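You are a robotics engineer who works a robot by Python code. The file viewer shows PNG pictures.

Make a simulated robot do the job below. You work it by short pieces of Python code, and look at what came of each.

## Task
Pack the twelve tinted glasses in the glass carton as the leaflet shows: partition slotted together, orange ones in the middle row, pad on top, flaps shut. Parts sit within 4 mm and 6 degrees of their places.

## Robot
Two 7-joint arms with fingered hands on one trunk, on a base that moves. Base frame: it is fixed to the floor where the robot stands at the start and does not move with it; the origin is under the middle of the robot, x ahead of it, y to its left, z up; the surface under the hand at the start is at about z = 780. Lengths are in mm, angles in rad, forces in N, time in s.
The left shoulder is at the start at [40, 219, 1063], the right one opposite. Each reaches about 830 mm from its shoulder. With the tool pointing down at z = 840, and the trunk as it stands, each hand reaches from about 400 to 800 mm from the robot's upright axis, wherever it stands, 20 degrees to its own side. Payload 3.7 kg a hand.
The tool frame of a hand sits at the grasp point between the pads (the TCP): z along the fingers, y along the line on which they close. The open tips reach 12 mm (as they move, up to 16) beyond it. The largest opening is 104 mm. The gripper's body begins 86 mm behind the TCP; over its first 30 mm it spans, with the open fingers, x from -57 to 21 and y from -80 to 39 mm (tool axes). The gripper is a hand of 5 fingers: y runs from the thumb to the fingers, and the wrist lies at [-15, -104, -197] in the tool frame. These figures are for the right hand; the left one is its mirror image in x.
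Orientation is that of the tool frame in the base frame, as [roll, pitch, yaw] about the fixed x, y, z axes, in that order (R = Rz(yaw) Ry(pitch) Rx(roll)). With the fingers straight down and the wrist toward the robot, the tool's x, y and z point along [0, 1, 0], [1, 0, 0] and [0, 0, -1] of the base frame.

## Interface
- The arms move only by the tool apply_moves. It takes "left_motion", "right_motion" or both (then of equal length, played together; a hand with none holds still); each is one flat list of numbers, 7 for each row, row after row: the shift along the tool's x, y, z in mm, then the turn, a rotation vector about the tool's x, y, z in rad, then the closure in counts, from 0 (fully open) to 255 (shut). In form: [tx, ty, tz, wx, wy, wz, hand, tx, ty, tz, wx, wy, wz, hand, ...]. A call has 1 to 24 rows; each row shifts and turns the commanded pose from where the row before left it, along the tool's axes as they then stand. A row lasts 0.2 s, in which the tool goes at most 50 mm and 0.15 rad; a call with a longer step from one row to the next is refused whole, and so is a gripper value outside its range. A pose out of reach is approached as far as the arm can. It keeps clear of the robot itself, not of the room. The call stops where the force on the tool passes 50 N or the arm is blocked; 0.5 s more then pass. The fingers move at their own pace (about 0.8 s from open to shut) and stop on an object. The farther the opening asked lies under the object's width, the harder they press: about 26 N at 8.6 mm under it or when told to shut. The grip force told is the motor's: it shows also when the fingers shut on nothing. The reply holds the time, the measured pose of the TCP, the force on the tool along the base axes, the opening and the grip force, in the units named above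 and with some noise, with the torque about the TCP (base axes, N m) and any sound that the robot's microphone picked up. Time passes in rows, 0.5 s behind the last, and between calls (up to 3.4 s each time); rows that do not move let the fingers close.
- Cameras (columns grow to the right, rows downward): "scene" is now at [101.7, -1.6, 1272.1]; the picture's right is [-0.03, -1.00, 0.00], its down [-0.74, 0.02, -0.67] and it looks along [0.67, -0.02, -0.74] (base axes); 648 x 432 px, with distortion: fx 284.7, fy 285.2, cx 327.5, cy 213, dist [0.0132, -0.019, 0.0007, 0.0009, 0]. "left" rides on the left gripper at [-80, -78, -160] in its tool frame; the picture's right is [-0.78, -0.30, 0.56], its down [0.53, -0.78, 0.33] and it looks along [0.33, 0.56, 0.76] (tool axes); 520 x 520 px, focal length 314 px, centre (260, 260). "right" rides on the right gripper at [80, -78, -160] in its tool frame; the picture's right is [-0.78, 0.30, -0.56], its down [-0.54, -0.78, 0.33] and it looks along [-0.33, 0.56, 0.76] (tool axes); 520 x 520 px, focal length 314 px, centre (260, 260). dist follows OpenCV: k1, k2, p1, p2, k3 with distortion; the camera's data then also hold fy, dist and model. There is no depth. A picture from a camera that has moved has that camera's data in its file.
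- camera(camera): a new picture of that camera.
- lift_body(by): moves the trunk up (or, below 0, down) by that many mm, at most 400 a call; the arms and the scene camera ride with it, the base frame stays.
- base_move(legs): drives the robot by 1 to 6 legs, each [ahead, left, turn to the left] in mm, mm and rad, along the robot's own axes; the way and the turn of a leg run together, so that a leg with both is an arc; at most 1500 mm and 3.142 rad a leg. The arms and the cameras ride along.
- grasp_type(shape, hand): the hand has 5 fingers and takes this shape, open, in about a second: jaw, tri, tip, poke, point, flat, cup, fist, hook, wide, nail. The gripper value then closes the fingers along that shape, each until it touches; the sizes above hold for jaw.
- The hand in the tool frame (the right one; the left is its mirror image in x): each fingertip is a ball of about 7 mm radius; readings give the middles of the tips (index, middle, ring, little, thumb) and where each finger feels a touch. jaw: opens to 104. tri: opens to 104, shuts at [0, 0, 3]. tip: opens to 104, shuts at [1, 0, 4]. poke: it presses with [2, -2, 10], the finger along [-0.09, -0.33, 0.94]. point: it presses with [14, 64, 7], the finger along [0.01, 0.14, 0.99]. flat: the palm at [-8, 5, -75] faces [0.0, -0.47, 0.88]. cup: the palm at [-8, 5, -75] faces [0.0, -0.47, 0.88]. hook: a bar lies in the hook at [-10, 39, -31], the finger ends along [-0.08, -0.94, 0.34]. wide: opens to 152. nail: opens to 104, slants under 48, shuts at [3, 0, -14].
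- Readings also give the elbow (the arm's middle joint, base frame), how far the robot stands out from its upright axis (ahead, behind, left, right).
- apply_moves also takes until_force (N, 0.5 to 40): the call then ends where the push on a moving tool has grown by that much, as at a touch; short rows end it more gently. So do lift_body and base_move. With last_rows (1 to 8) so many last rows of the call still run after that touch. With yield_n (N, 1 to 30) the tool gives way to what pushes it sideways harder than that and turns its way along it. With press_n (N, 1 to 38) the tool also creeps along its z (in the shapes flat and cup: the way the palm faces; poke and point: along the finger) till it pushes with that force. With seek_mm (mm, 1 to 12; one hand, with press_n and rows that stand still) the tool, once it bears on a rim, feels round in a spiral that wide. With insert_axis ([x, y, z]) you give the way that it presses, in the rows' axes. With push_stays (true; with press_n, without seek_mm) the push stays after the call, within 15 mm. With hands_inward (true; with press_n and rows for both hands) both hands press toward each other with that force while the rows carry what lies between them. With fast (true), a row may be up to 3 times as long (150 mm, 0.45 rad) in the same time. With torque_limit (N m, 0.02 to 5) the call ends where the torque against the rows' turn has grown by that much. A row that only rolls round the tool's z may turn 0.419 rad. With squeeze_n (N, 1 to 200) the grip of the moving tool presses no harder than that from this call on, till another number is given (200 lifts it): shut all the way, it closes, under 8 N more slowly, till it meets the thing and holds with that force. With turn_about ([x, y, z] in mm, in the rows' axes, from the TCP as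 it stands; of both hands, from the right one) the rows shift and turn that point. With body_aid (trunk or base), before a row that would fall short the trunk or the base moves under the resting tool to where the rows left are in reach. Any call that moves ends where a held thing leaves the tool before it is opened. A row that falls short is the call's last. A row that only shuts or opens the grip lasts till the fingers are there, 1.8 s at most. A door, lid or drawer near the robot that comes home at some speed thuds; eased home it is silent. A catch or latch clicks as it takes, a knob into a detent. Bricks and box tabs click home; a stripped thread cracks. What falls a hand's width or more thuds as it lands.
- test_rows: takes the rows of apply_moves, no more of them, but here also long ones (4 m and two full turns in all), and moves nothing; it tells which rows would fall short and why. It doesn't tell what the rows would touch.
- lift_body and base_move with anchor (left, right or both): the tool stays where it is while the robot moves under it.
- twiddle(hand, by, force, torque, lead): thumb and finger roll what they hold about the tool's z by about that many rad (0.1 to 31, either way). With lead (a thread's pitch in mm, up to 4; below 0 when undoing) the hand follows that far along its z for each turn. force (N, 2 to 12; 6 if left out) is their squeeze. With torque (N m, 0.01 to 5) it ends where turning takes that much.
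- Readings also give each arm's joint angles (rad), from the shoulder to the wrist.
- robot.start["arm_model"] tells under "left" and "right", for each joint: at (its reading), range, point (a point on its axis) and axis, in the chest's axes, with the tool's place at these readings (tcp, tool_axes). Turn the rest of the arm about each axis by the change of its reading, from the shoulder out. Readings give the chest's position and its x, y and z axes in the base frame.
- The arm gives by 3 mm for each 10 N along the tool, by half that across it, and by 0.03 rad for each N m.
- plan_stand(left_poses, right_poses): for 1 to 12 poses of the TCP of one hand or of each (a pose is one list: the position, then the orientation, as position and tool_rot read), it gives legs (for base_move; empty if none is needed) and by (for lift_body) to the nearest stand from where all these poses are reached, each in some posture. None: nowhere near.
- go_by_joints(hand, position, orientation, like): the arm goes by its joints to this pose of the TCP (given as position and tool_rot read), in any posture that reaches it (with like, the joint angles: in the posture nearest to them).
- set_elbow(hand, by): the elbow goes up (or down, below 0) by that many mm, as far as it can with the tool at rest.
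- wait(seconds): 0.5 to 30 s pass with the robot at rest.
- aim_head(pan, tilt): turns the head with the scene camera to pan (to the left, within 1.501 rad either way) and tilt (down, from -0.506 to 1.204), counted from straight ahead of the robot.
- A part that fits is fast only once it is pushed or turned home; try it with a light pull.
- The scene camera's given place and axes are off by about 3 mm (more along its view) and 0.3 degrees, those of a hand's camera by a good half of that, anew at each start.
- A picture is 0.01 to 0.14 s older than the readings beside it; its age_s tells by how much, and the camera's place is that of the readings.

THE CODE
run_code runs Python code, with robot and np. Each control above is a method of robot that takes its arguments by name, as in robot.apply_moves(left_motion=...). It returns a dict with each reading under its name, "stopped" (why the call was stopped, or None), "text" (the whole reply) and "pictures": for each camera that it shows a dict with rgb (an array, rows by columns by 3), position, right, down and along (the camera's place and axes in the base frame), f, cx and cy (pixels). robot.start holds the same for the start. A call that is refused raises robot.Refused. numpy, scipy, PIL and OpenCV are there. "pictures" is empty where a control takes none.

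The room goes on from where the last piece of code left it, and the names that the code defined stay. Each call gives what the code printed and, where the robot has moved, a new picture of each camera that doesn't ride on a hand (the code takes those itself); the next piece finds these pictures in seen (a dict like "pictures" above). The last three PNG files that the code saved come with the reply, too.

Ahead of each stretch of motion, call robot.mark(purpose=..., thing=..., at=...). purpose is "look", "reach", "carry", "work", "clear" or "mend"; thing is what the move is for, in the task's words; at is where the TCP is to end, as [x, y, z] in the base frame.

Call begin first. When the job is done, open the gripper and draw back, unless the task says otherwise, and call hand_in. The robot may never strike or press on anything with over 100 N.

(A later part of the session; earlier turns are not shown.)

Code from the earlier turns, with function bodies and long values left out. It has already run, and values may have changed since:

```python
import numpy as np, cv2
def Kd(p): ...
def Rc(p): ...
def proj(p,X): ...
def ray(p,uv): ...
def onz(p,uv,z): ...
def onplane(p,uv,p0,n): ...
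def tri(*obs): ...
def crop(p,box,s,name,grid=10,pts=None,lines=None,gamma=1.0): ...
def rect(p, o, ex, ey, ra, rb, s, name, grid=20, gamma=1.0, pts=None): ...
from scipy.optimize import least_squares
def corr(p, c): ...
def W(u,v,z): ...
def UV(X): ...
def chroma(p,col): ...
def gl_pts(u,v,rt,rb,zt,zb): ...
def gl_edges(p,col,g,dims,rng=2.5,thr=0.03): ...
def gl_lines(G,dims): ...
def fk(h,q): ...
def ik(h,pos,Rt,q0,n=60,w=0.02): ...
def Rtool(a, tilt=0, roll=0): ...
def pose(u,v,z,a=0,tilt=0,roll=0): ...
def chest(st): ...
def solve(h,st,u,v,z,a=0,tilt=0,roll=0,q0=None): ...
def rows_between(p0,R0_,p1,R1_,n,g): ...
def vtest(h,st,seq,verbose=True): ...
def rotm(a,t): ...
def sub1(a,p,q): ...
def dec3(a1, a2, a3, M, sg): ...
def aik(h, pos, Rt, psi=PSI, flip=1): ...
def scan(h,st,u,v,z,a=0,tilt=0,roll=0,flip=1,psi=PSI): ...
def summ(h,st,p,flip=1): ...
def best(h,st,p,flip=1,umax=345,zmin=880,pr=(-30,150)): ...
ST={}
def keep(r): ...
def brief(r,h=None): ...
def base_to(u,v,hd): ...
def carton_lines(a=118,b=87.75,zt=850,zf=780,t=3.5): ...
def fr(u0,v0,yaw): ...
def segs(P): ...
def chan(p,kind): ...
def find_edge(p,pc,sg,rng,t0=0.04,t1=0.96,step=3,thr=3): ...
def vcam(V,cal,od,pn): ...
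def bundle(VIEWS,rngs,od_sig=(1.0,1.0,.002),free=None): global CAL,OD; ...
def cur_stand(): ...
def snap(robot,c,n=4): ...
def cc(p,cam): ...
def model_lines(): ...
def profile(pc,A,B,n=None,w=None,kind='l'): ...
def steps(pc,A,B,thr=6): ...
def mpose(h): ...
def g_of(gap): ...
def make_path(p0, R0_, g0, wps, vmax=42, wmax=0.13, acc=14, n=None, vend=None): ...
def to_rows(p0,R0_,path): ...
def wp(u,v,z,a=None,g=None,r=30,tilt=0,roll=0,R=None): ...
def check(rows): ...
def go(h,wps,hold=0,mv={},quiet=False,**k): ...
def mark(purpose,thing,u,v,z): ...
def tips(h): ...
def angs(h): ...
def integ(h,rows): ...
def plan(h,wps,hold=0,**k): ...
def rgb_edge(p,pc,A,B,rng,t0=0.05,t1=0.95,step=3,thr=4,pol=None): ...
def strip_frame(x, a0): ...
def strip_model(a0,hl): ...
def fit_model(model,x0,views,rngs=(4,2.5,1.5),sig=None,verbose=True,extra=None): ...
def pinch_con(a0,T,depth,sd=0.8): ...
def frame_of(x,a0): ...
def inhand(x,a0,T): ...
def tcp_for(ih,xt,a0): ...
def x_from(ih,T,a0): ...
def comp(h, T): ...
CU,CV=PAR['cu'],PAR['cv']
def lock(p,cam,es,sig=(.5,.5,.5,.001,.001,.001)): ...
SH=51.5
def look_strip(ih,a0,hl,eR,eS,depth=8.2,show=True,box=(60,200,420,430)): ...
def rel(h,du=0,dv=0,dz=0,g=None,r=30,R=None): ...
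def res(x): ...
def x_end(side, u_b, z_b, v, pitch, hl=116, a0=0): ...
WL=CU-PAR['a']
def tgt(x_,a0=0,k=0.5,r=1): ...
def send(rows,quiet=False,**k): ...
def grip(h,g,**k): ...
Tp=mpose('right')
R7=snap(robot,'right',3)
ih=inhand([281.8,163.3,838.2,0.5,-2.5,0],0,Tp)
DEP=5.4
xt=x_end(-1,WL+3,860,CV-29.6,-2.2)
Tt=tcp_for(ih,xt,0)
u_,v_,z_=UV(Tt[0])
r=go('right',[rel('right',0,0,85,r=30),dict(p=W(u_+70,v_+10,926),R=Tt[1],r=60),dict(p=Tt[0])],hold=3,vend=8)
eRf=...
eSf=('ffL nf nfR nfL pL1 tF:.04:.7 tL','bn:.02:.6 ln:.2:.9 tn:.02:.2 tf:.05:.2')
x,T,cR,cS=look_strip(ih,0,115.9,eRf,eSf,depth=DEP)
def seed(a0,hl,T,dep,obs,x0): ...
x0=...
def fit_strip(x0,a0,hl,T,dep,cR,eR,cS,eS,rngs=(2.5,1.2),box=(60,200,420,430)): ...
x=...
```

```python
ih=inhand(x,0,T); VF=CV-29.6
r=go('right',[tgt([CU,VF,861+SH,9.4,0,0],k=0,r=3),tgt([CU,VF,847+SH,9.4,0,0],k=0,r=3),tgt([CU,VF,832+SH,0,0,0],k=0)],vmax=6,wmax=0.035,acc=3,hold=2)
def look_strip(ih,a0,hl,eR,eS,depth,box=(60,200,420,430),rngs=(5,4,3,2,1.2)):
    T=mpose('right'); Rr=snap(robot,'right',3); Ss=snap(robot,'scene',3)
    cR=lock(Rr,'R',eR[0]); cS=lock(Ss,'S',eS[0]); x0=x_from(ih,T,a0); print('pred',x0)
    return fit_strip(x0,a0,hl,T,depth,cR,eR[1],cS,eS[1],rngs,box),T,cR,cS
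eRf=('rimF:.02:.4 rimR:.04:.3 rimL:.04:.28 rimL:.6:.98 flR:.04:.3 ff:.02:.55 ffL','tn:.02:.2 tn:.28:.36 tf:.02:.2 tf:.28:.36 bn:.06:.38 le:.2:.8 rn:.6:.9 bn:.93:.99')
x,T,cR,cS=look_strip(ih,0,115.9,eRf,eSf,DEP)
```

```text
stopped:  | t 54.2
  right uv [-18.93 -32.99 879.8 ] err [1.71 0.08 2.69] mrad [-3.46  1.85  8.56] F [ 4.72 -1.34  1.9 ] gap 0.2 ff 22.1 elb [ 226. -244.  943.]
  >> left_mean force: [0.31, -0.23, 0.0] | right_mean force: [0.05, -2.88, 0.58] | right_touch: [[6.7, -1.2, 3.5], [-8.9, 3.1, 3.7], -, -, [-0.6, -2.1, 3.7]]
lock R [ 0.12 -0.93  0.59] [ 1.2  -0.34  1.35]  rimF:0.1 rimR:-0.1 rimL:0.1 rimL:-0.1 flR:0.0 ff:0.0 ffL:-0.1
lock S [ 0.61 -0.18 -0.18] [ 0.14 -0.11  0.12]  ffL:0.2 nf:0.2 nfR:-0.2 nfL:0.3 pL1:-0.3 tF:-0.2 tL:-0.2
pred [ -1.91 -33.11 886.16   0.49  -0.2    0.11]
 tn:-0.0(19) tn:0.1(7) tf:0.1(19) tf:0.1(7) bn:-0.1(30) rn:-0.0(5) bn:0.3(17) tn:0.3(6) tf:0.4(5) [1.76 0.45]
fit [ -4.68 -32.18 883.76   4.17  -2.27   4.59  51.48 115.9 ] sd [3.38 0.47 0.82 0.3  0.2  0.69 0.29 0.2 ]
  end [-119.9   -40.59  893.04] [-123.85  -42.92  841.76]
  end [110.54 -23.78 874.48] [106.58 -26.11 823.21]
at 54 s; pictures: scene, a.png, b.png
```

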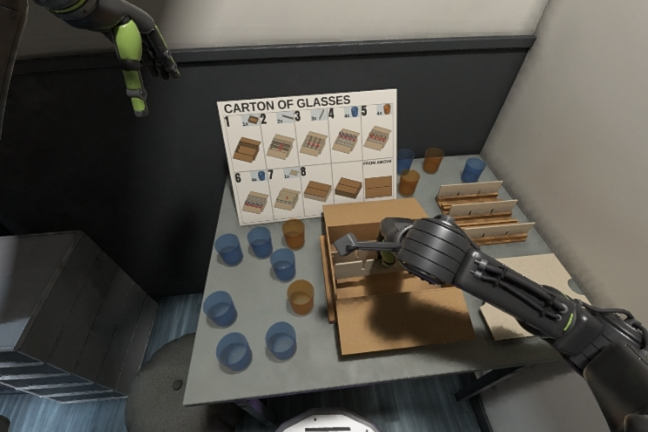

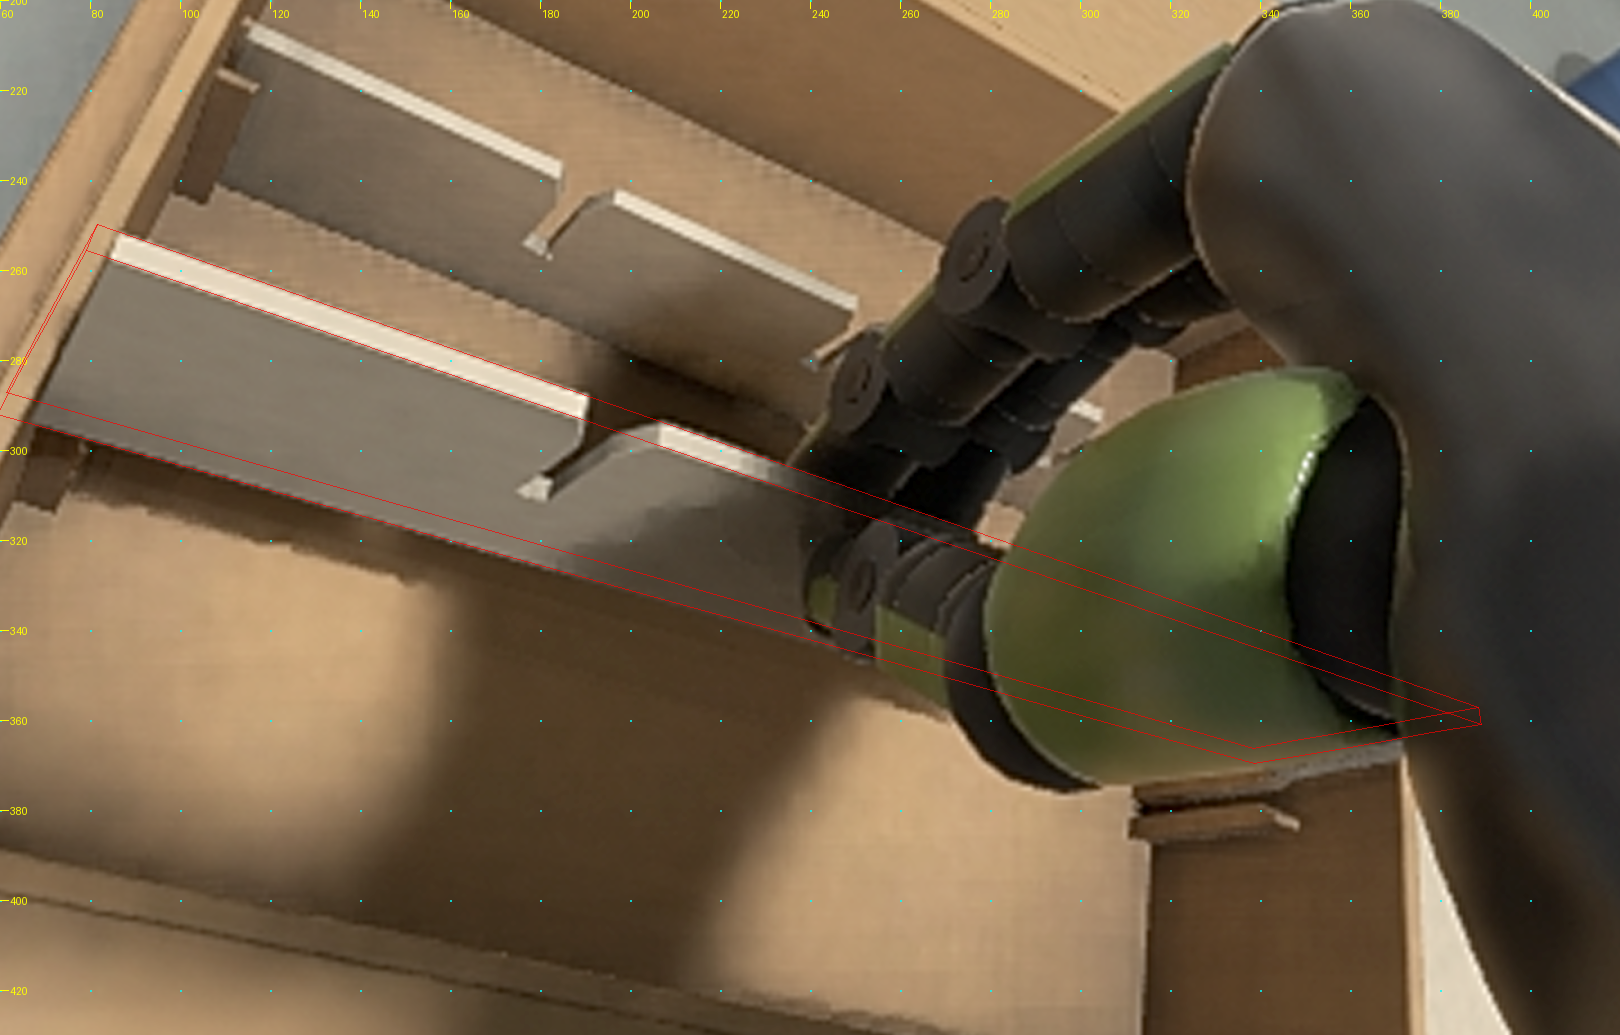

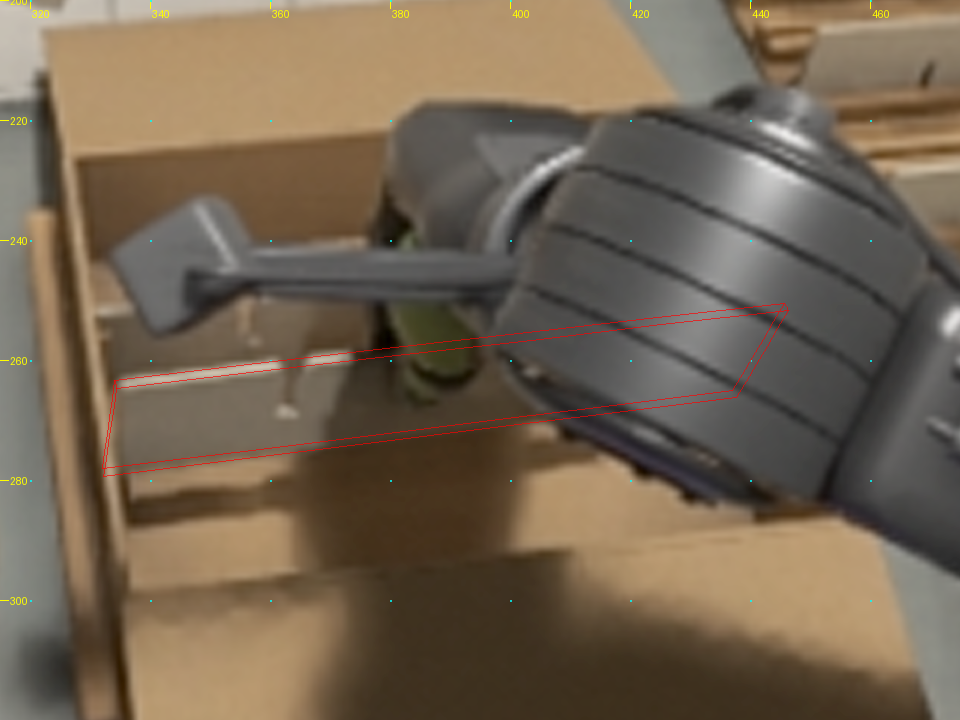

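```python
x0=seed(0,115.9,T,DEP,[(cR,(-116,-1.5,0),(84,257)),(cR,(-116,1.5,0),(86.5,251.7)),(cR,(-116,-1.5,-SH),(66.5,294)),(cR,(-59.3+4.7,-1.5,0),(206.3,298.7)),(cR,(-59.3-4.7,-1.5,0),(189,292.3)),(cS,(-116,0,0),(334.2,263.8))],x[:6])
x=fit_strip(x0,0,115.9,T,DEP,cR,'tn:.02:.2 tn:.28:.36 tf:.02:.2 tf:.28:.36 bn:.02:.38 ln:.1:.6 le:.2:.8 rn:.45:.9',cS,'bn:.02:.6 tn:.02:.2 tf:.05:.2')
crop(cR,(310,350,390,400),14,'c.png',gamma=0.7)
```

```text
seed [ -2.52 -31.54 884.16   3.7   -2.74   2.75] [-0.05  0.22 -0.23 -0.16  0.06 -0.08 -0.96 -1.19  1.1   0.37  1.3   0.51  0.67  0.34]
 tn:0.0(19) tn:0.1(7) tf:0.0(19) tf:0.1(8) bn:-0.1(30) ln:-0.4(6) le:-0.1(3) rn:0.1(7) bn:0.2(19) tn:0.3(6) tf:0.3(5) [1.7  0.57]
fit [ -2.69 -31.97 883.38   4.34  -2.21   5.03  51.47 115.91] sd [0.2  0.2  0.49 0.08 0.18 0.18 0.29 0.2 ]
  end [-117.82  -40.71  893.55] [-122.17  -43.03  842.32]
  end [112.45 -23.24 873.21] [108.1  -25.56 821.97]
at 54 s; pictures: a.png, b.png, c.png
```

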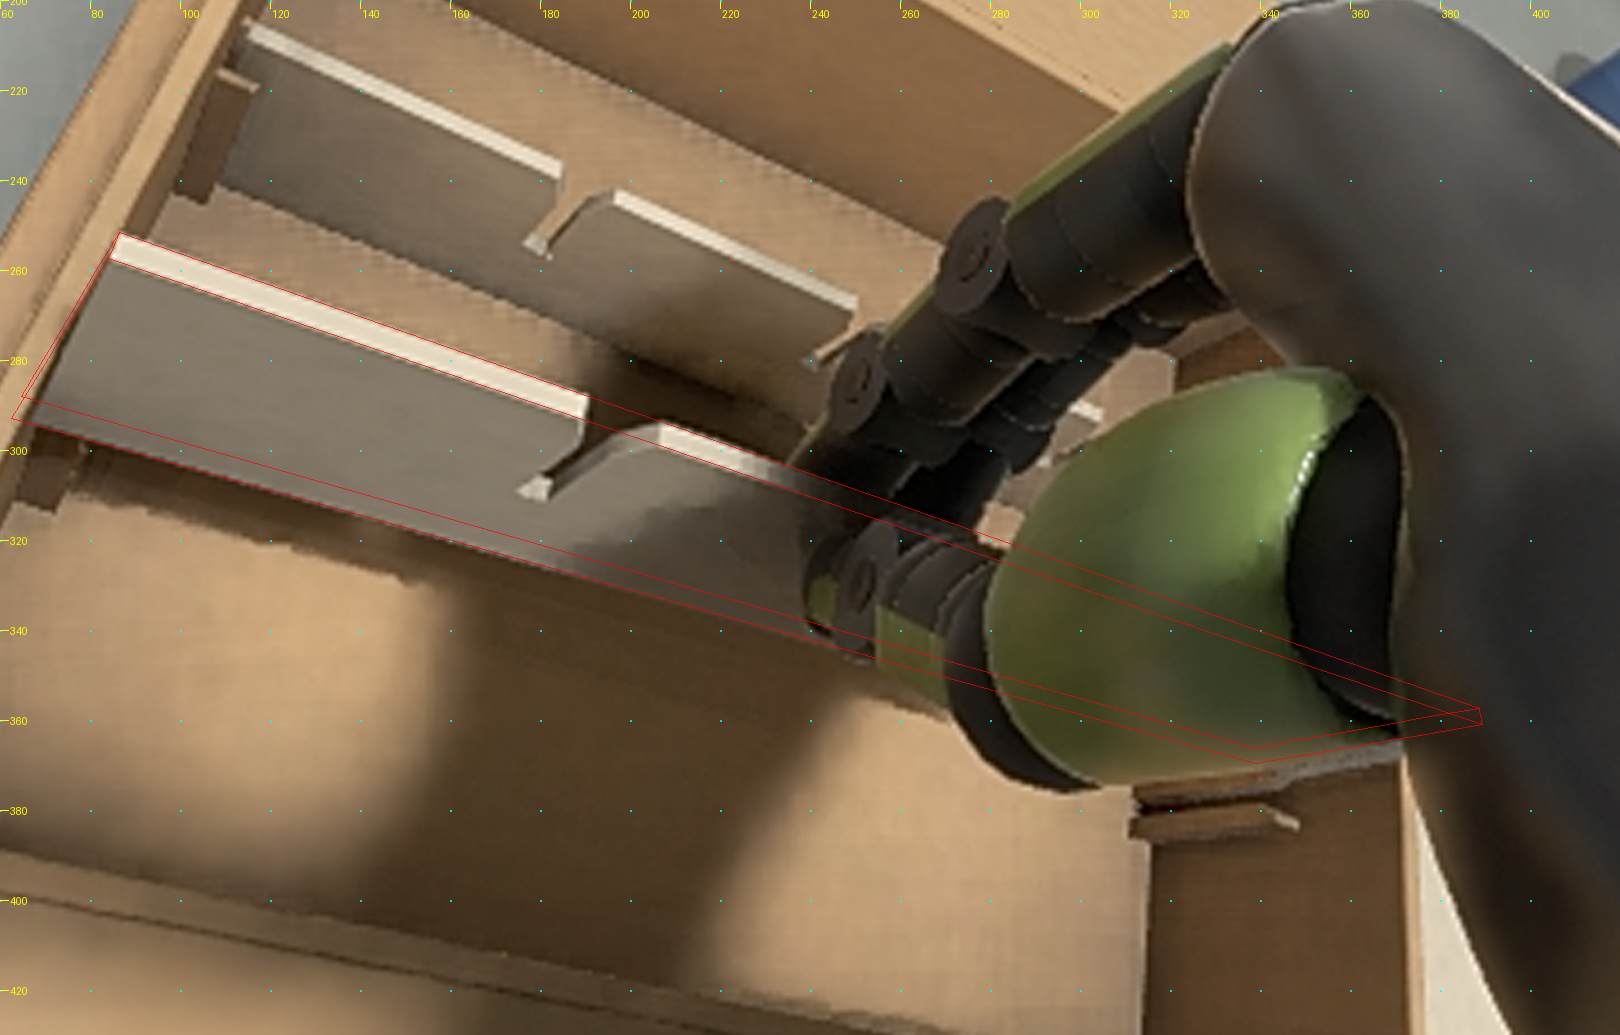

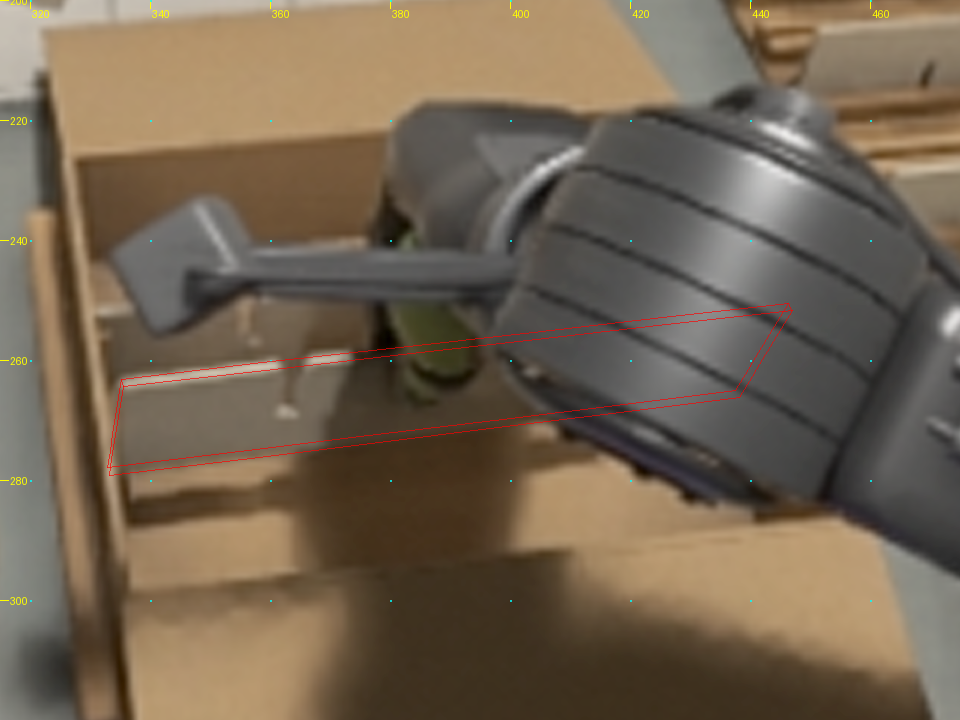

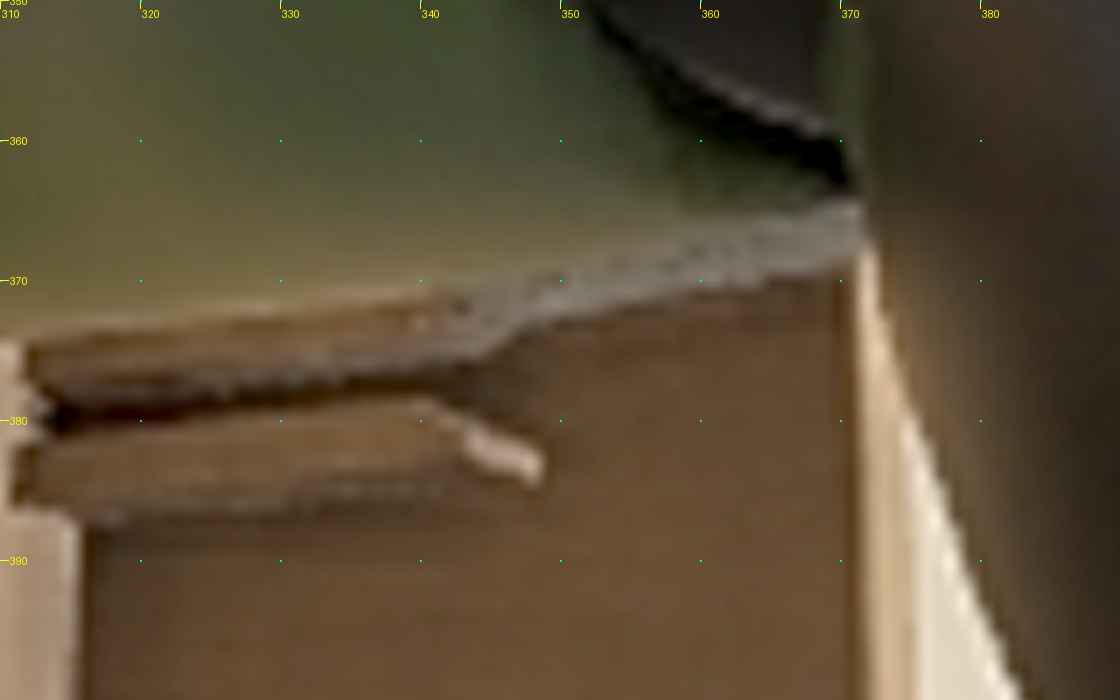

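```python
mark('mend','long partition strip',-18.5,-33,884)
r=go('right',[rel('right',2.0,0,6.5)],vmax=4,acc=3,hold=3)
eRf=('rimF:.02:.4 rimR:.04:.3 rimL:.04:.28 rimL:.6:.98 flR:.04:.3 ff:.02:.55 ffL','tn:.02:.2 tn:.28:.36 tf:.02:.2 tf:.28:.36 bn:.06:.38 le:.2:.8 ln:.1:.9')
x,T,cR,cS=look_strip(ih,0,115.9,eRf,eSf,DEP)
crop(cR,(310,350,390,400),10,'c.png',gamma=0.7)
```

```text
stopped:  | t 55.9
  right uv [-18.63 -33.89 884.9 ] err [ 0.01 -0.81  1.29] mrad [-3.62  0.87  4.56] F [-0.82  1.74  0.2 ] gap 0.2 ff 21.9 elb [ 229. -243.  948.]
  >> left_mean force: [0.2, 0.03, -0.09] | right_mean force: [1.3, 0.73, 0.38] | right_touch: [[7.0, 1.1, 3.9], [-5.9, -3.5, 4.6], -, -, [9.9, -0.8, 2.3]]
lock R [-0.99 -0.54 -0.37] [ 0.34 -0.66  0.32]  rimF:-0.0 rimR:-0.1 rimL:0.1 rimL:-0.1 flR:-0.2 ff:-0.0 ffL:-0.1
lock S [ 0.42 -0.3  -0.18] [ 0.13 -0.18 -0.35]  ffL:0.2 nf:0.3 nfR:-0.2 nfL:0.2 pL1:-0.4 tF:-0.3 tL:-0.1
pred [ -1.62 -34.08 891.28   0.26  -0.21   0.05]
 tn:0.4(3) tf:0.1(2) ln:-0.0(9) bn:-0.1(3) [-0.09 -0.21]
fit [ -2.34 -33.08 889.53   2.45   1.54   3.38  51.5  115.9 ] sd [0.23 0.47 0.71 0.32 0.51 0.25 0.3  0.2 ]
  end [-117.94  -38.03  896.36] [-121.03  -36.78  844.97]
  end [113.25 -28.13 882.69] [110.16 -26.87 831.3 ]
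at 56 s; pictures: scene, a.png, b.png, c.png
```

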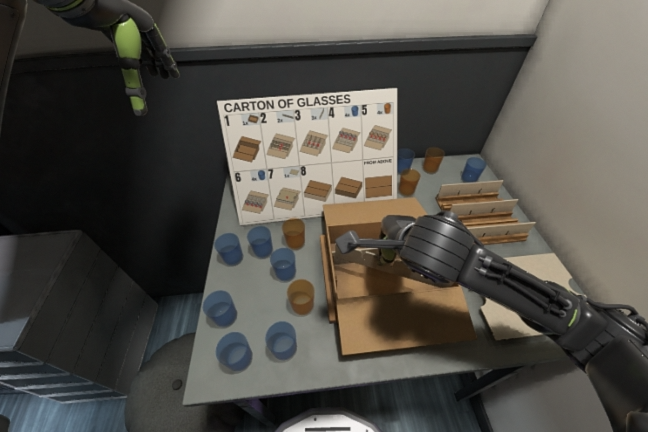

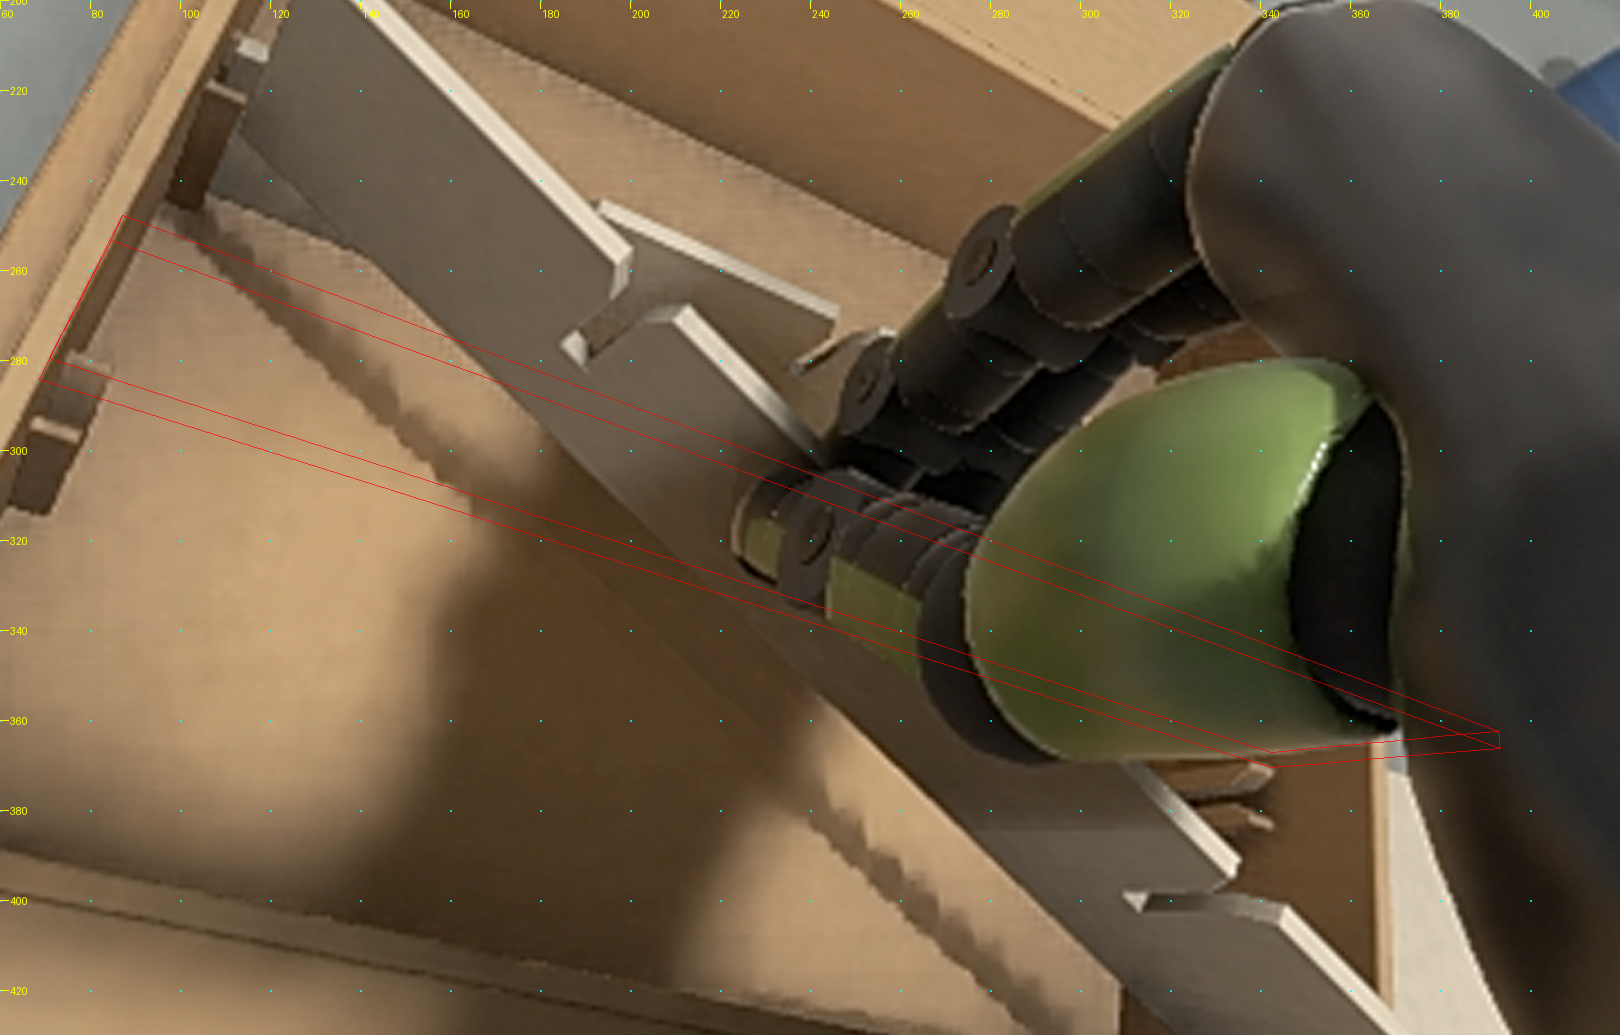

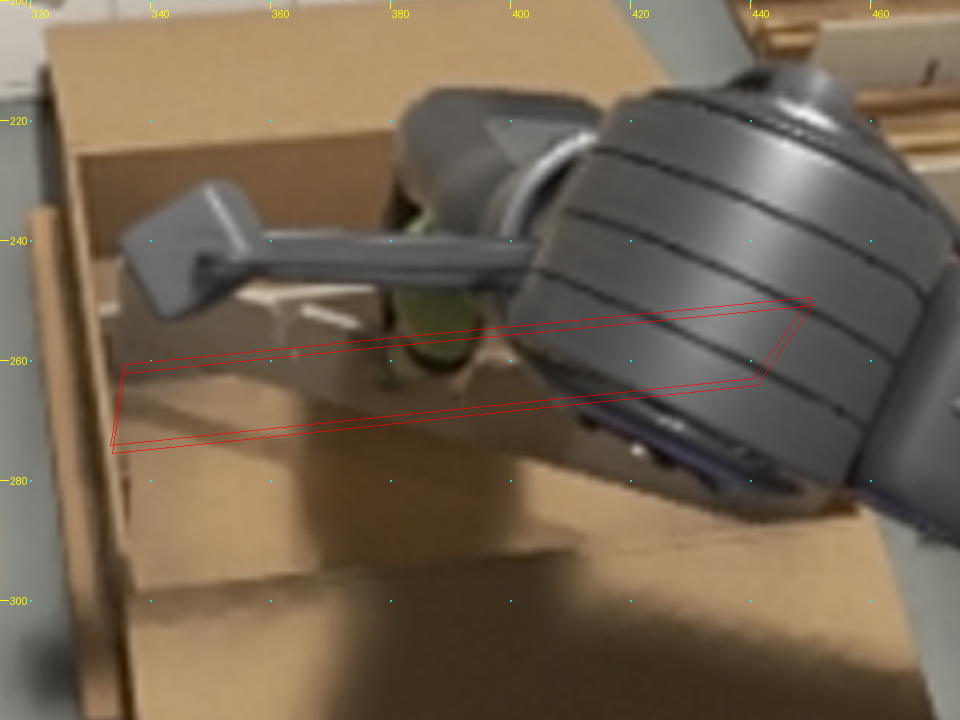

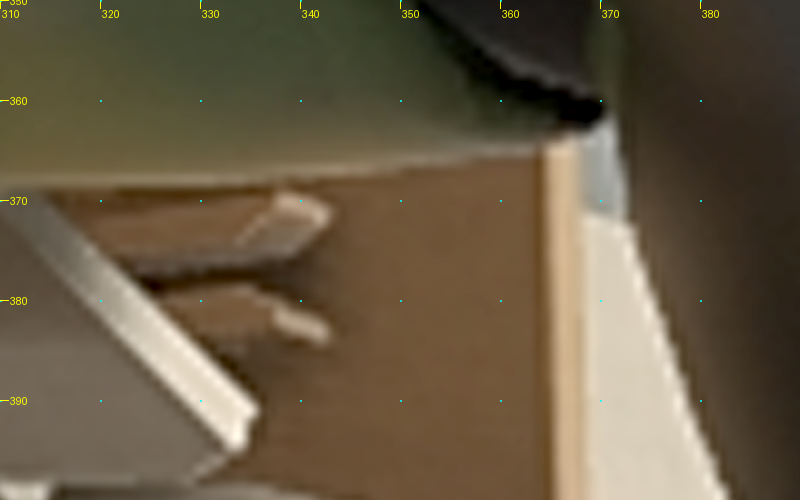

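```python
print(ST['right_fingertips'])
crop(cR,(60,140,460,520),3.5,'c.png',gamma=0.8,grid=20)
def pinch_con(a0,T,depth,sd=0.8):
    tc=[t for t in (ST.get('right_touch') or []) if t is not None]
    c=np.array([0,0.2,3.5]) if not PINCH_TOUCH else (np.mean(tc[:-1],0)+np.array(tc[-1]))/2
    def f(x):
        F=strip_frame(x,a0); o=F(0,0,0); Fm=np.array([F(1,0,0)-o,F(0,1,0)-o,F(0,0,1)-o]); q=Fm@(T[0]+T[1]@c-o)
        return np.array([q[1]/(1.0 if PINCH_TOUCH else 0.6),(q[2]+depth+3.5)/sd])
    return f
PINCH_TOUCH=True
x0=seed(0,115.9,T,DEP,[(cR,(-64,1.5,0),(200.3,255.3)),(cR,(-54.6,1.5,0),(213,267.7)),(cR,(54.6,1.5,0),(335.5,391)),(cR,(64,1.5,0),(346.5,401.5)),(cR,(-59.3,0,-26),(187.5,277)),(cR,(59.3,0,-26),(312,400))],[-3,-38,890,-25,0,0])
x=fit_strip(x0,0,115.9,T,DEP,cR,'tn:.02:.2 tn:.28:.36 tf:.02:.2 tf:.28:.36 tn:.78:.9 tf:.78:.9 bn:.06:.3 bn:.6:.9',cS,'bn:.02:.9',box=(60,140,420,460))
```

```text
[[6.3, 4.8, 4.9], [-7.2, 1.2, 0.7], [-25.7, -4.4, -65.5], [-37.2, -5.7, -70.4], [10.7, -4.8, 2.1]]
seed [ -7.94 -41.76 891.51 -25.52   0.08  -0.44] [ 0.49  0.12 -1.11 -0.95  0.41  0.42 -1.34 -0.54  1.07  1.26  0.32 -0.07  0.14 -0.94]
 tn:0.1(22) tn:0.1(10) tf:0.1(22) tf:0.2(8) tn:0.0(15) tf:0.3(15) bn:-0.0(22) bn:0.0(23) [-0.31 -0.63]
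fit [ -8.88 -40.65 890.33 -23.35   3.02   2.78  51.51 115.9 ] sd [4.54 2.01 0.88 0.88 0.33 1.36 0.3  0.2 ]
  end [-115.16    5.24  895.96] [-116.38    8.72  844.58]
  end [ 97.4  -86.54 884.71] [ 96.18 -83.06 833.33]
at 56 s; pictures: c.png, a.png, b.png
```

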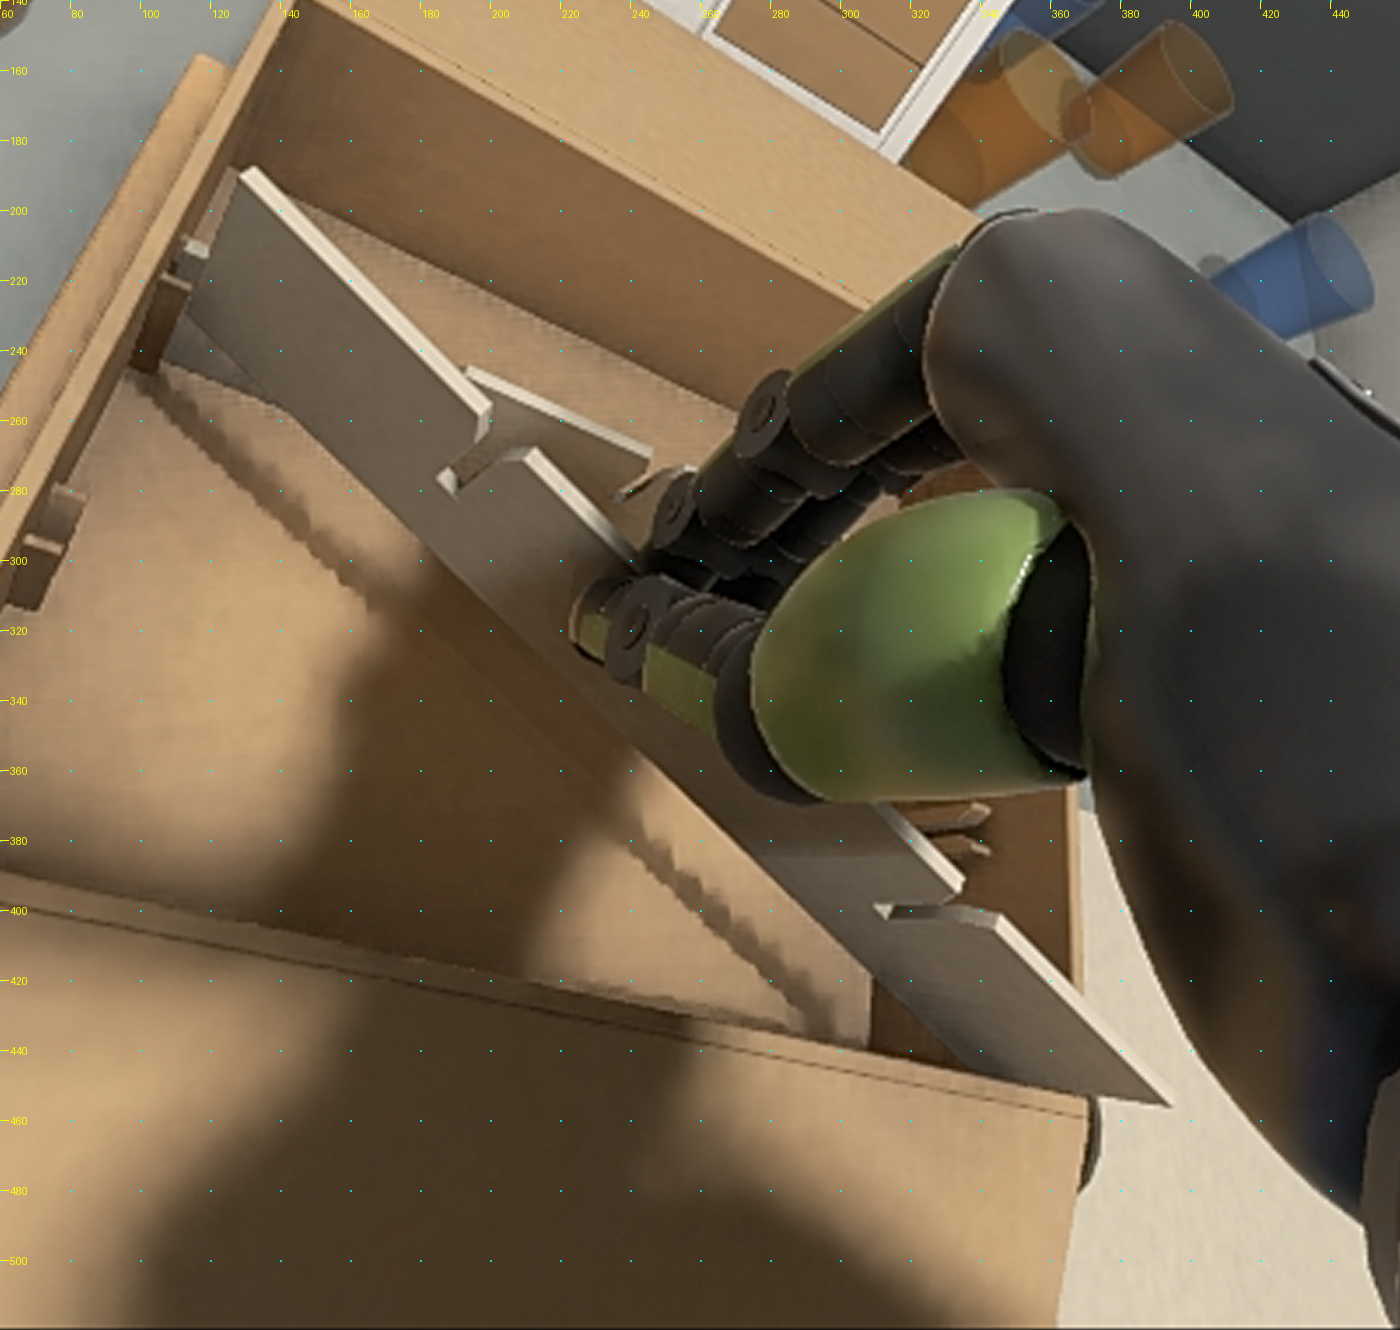

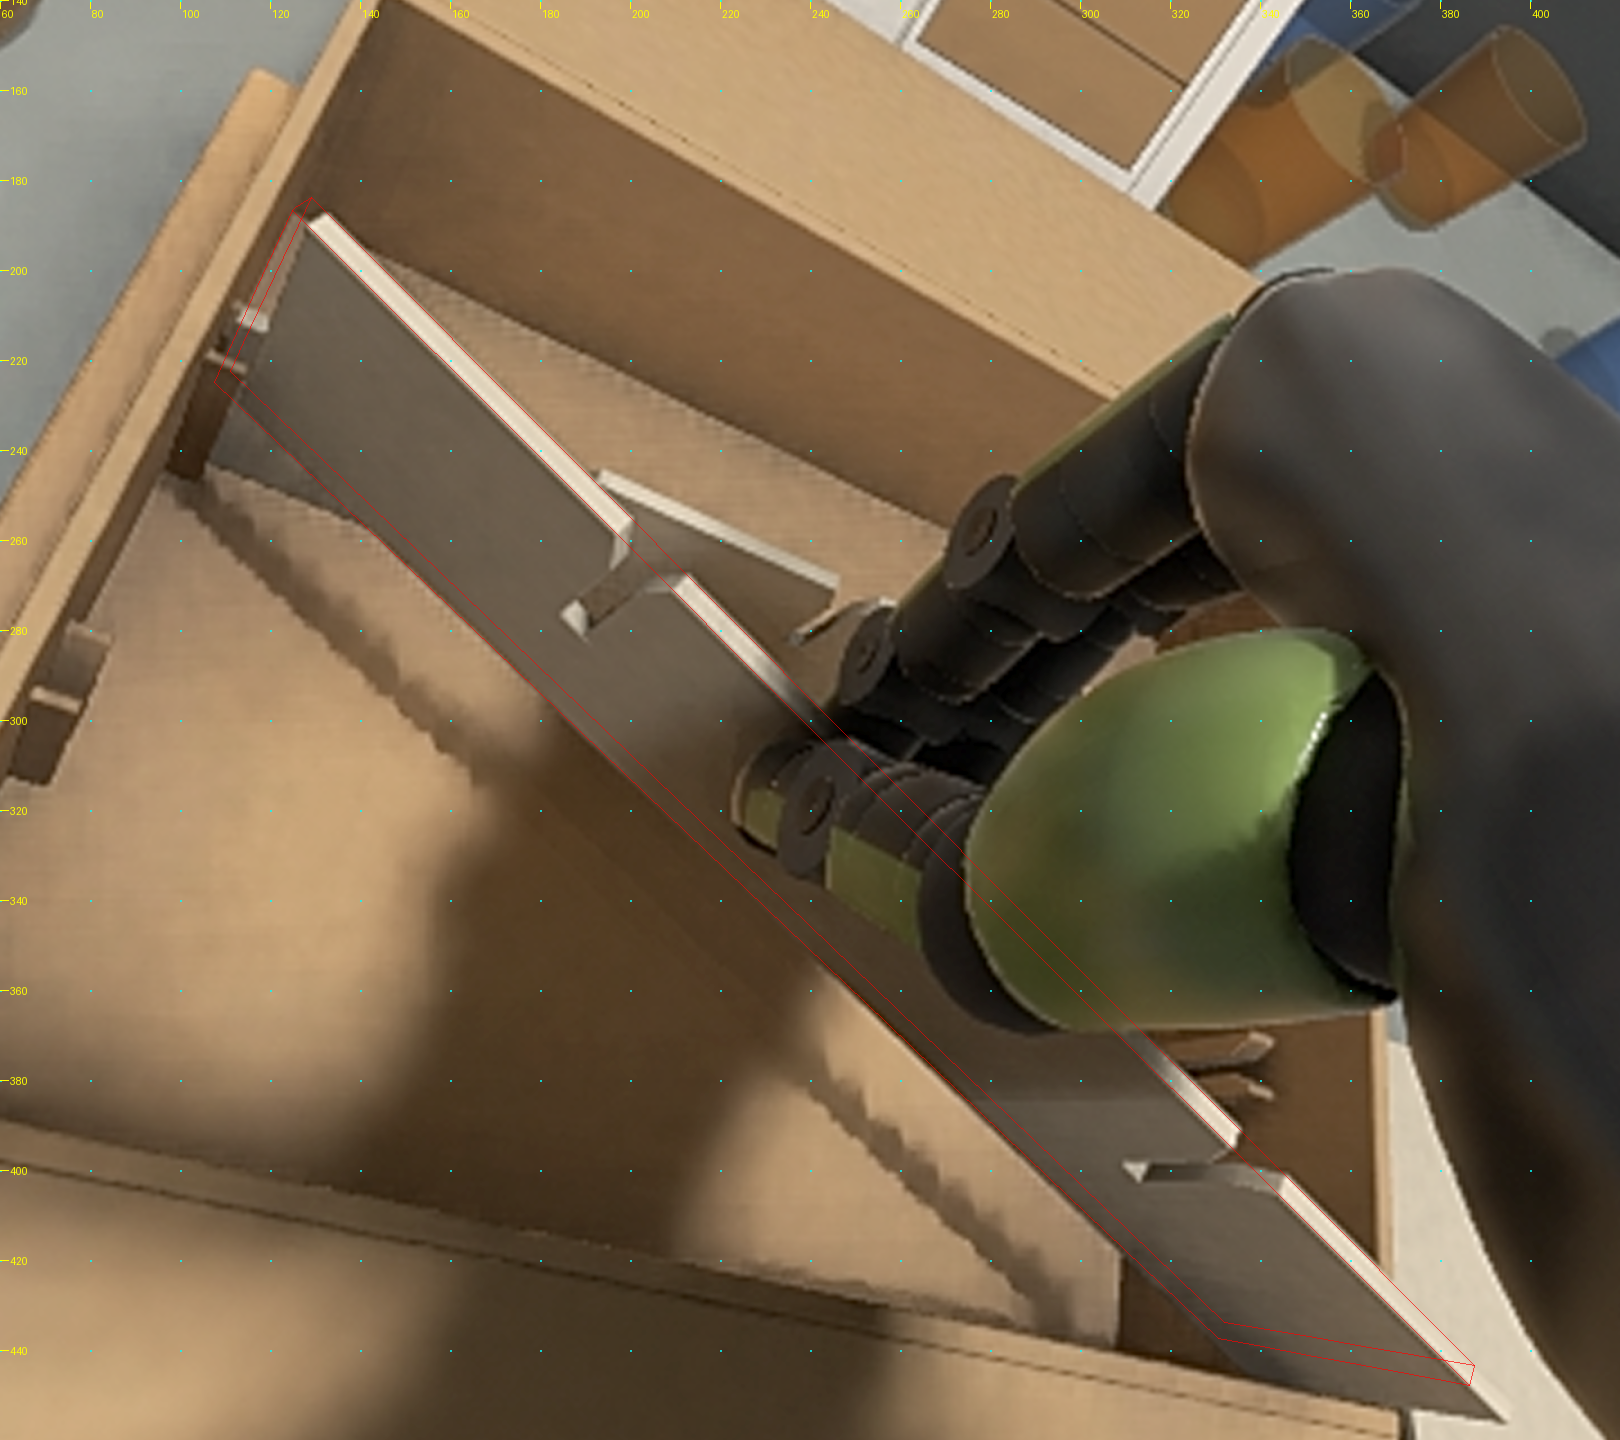

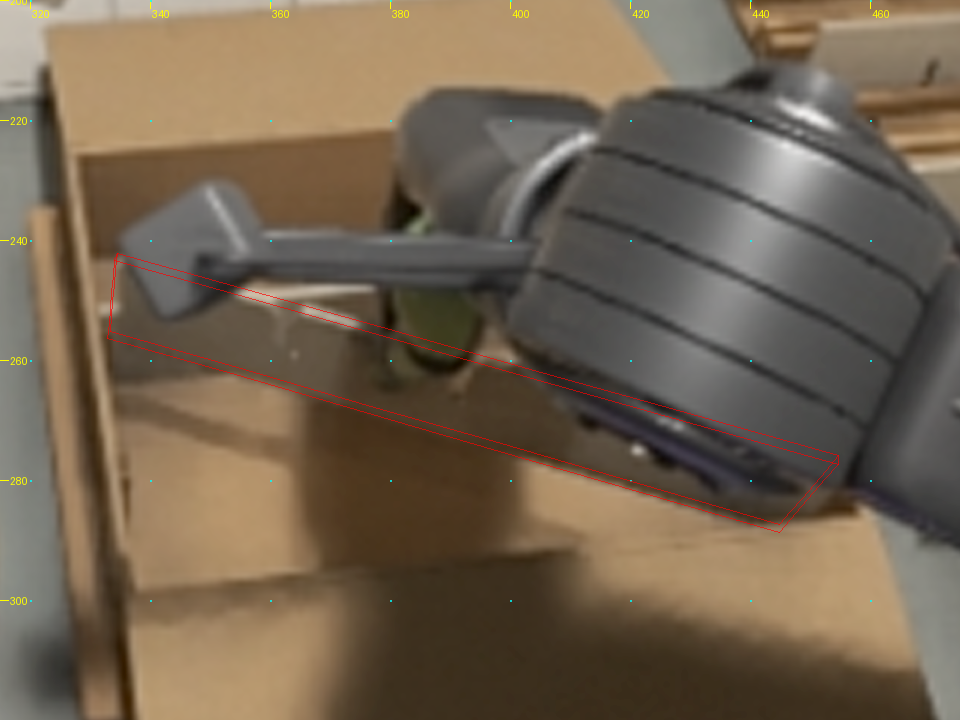

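```python
r=send({'right':[0,0,0,0,0,0,255]*4},squeeze_n=8); print(ST['right_fingertips'])
Rr=snap(robot,'right',2); crop(cc(Rr,'R'),(40,140,460,520),3.2,'a.png',gamma=0.8,grid=20)
```

```text
stopped:  | t 57.2
  right uv [-18.91 -34.23 884.9 ] err [-0.28 -1.15  1.29] mrad [-5.43  2.19  1.61] F [-0.04 -1.02  0.9 ] gap 0.2 ff 8.8 elb [ 229. -241.  950.]
  >> left_mean force: [0.05, -0.01, 0.05] | right_mean force: [0.44, 0.47, -0.01] | right_touch: [[6.8, -0.9, 3.1], [-9.3, 0.9, 3.1], -, -, [0.7, -3.0, 2.6]]
[[6.9, 5.1, 3.3], [-8.9, 6.1, 3.1], [-25.7, -4.4, -65.5], [-37.2, -5.7, -70.4], [0.4, -7.2, 2.9]]
at 57 s; pictures: scene, a.png
```

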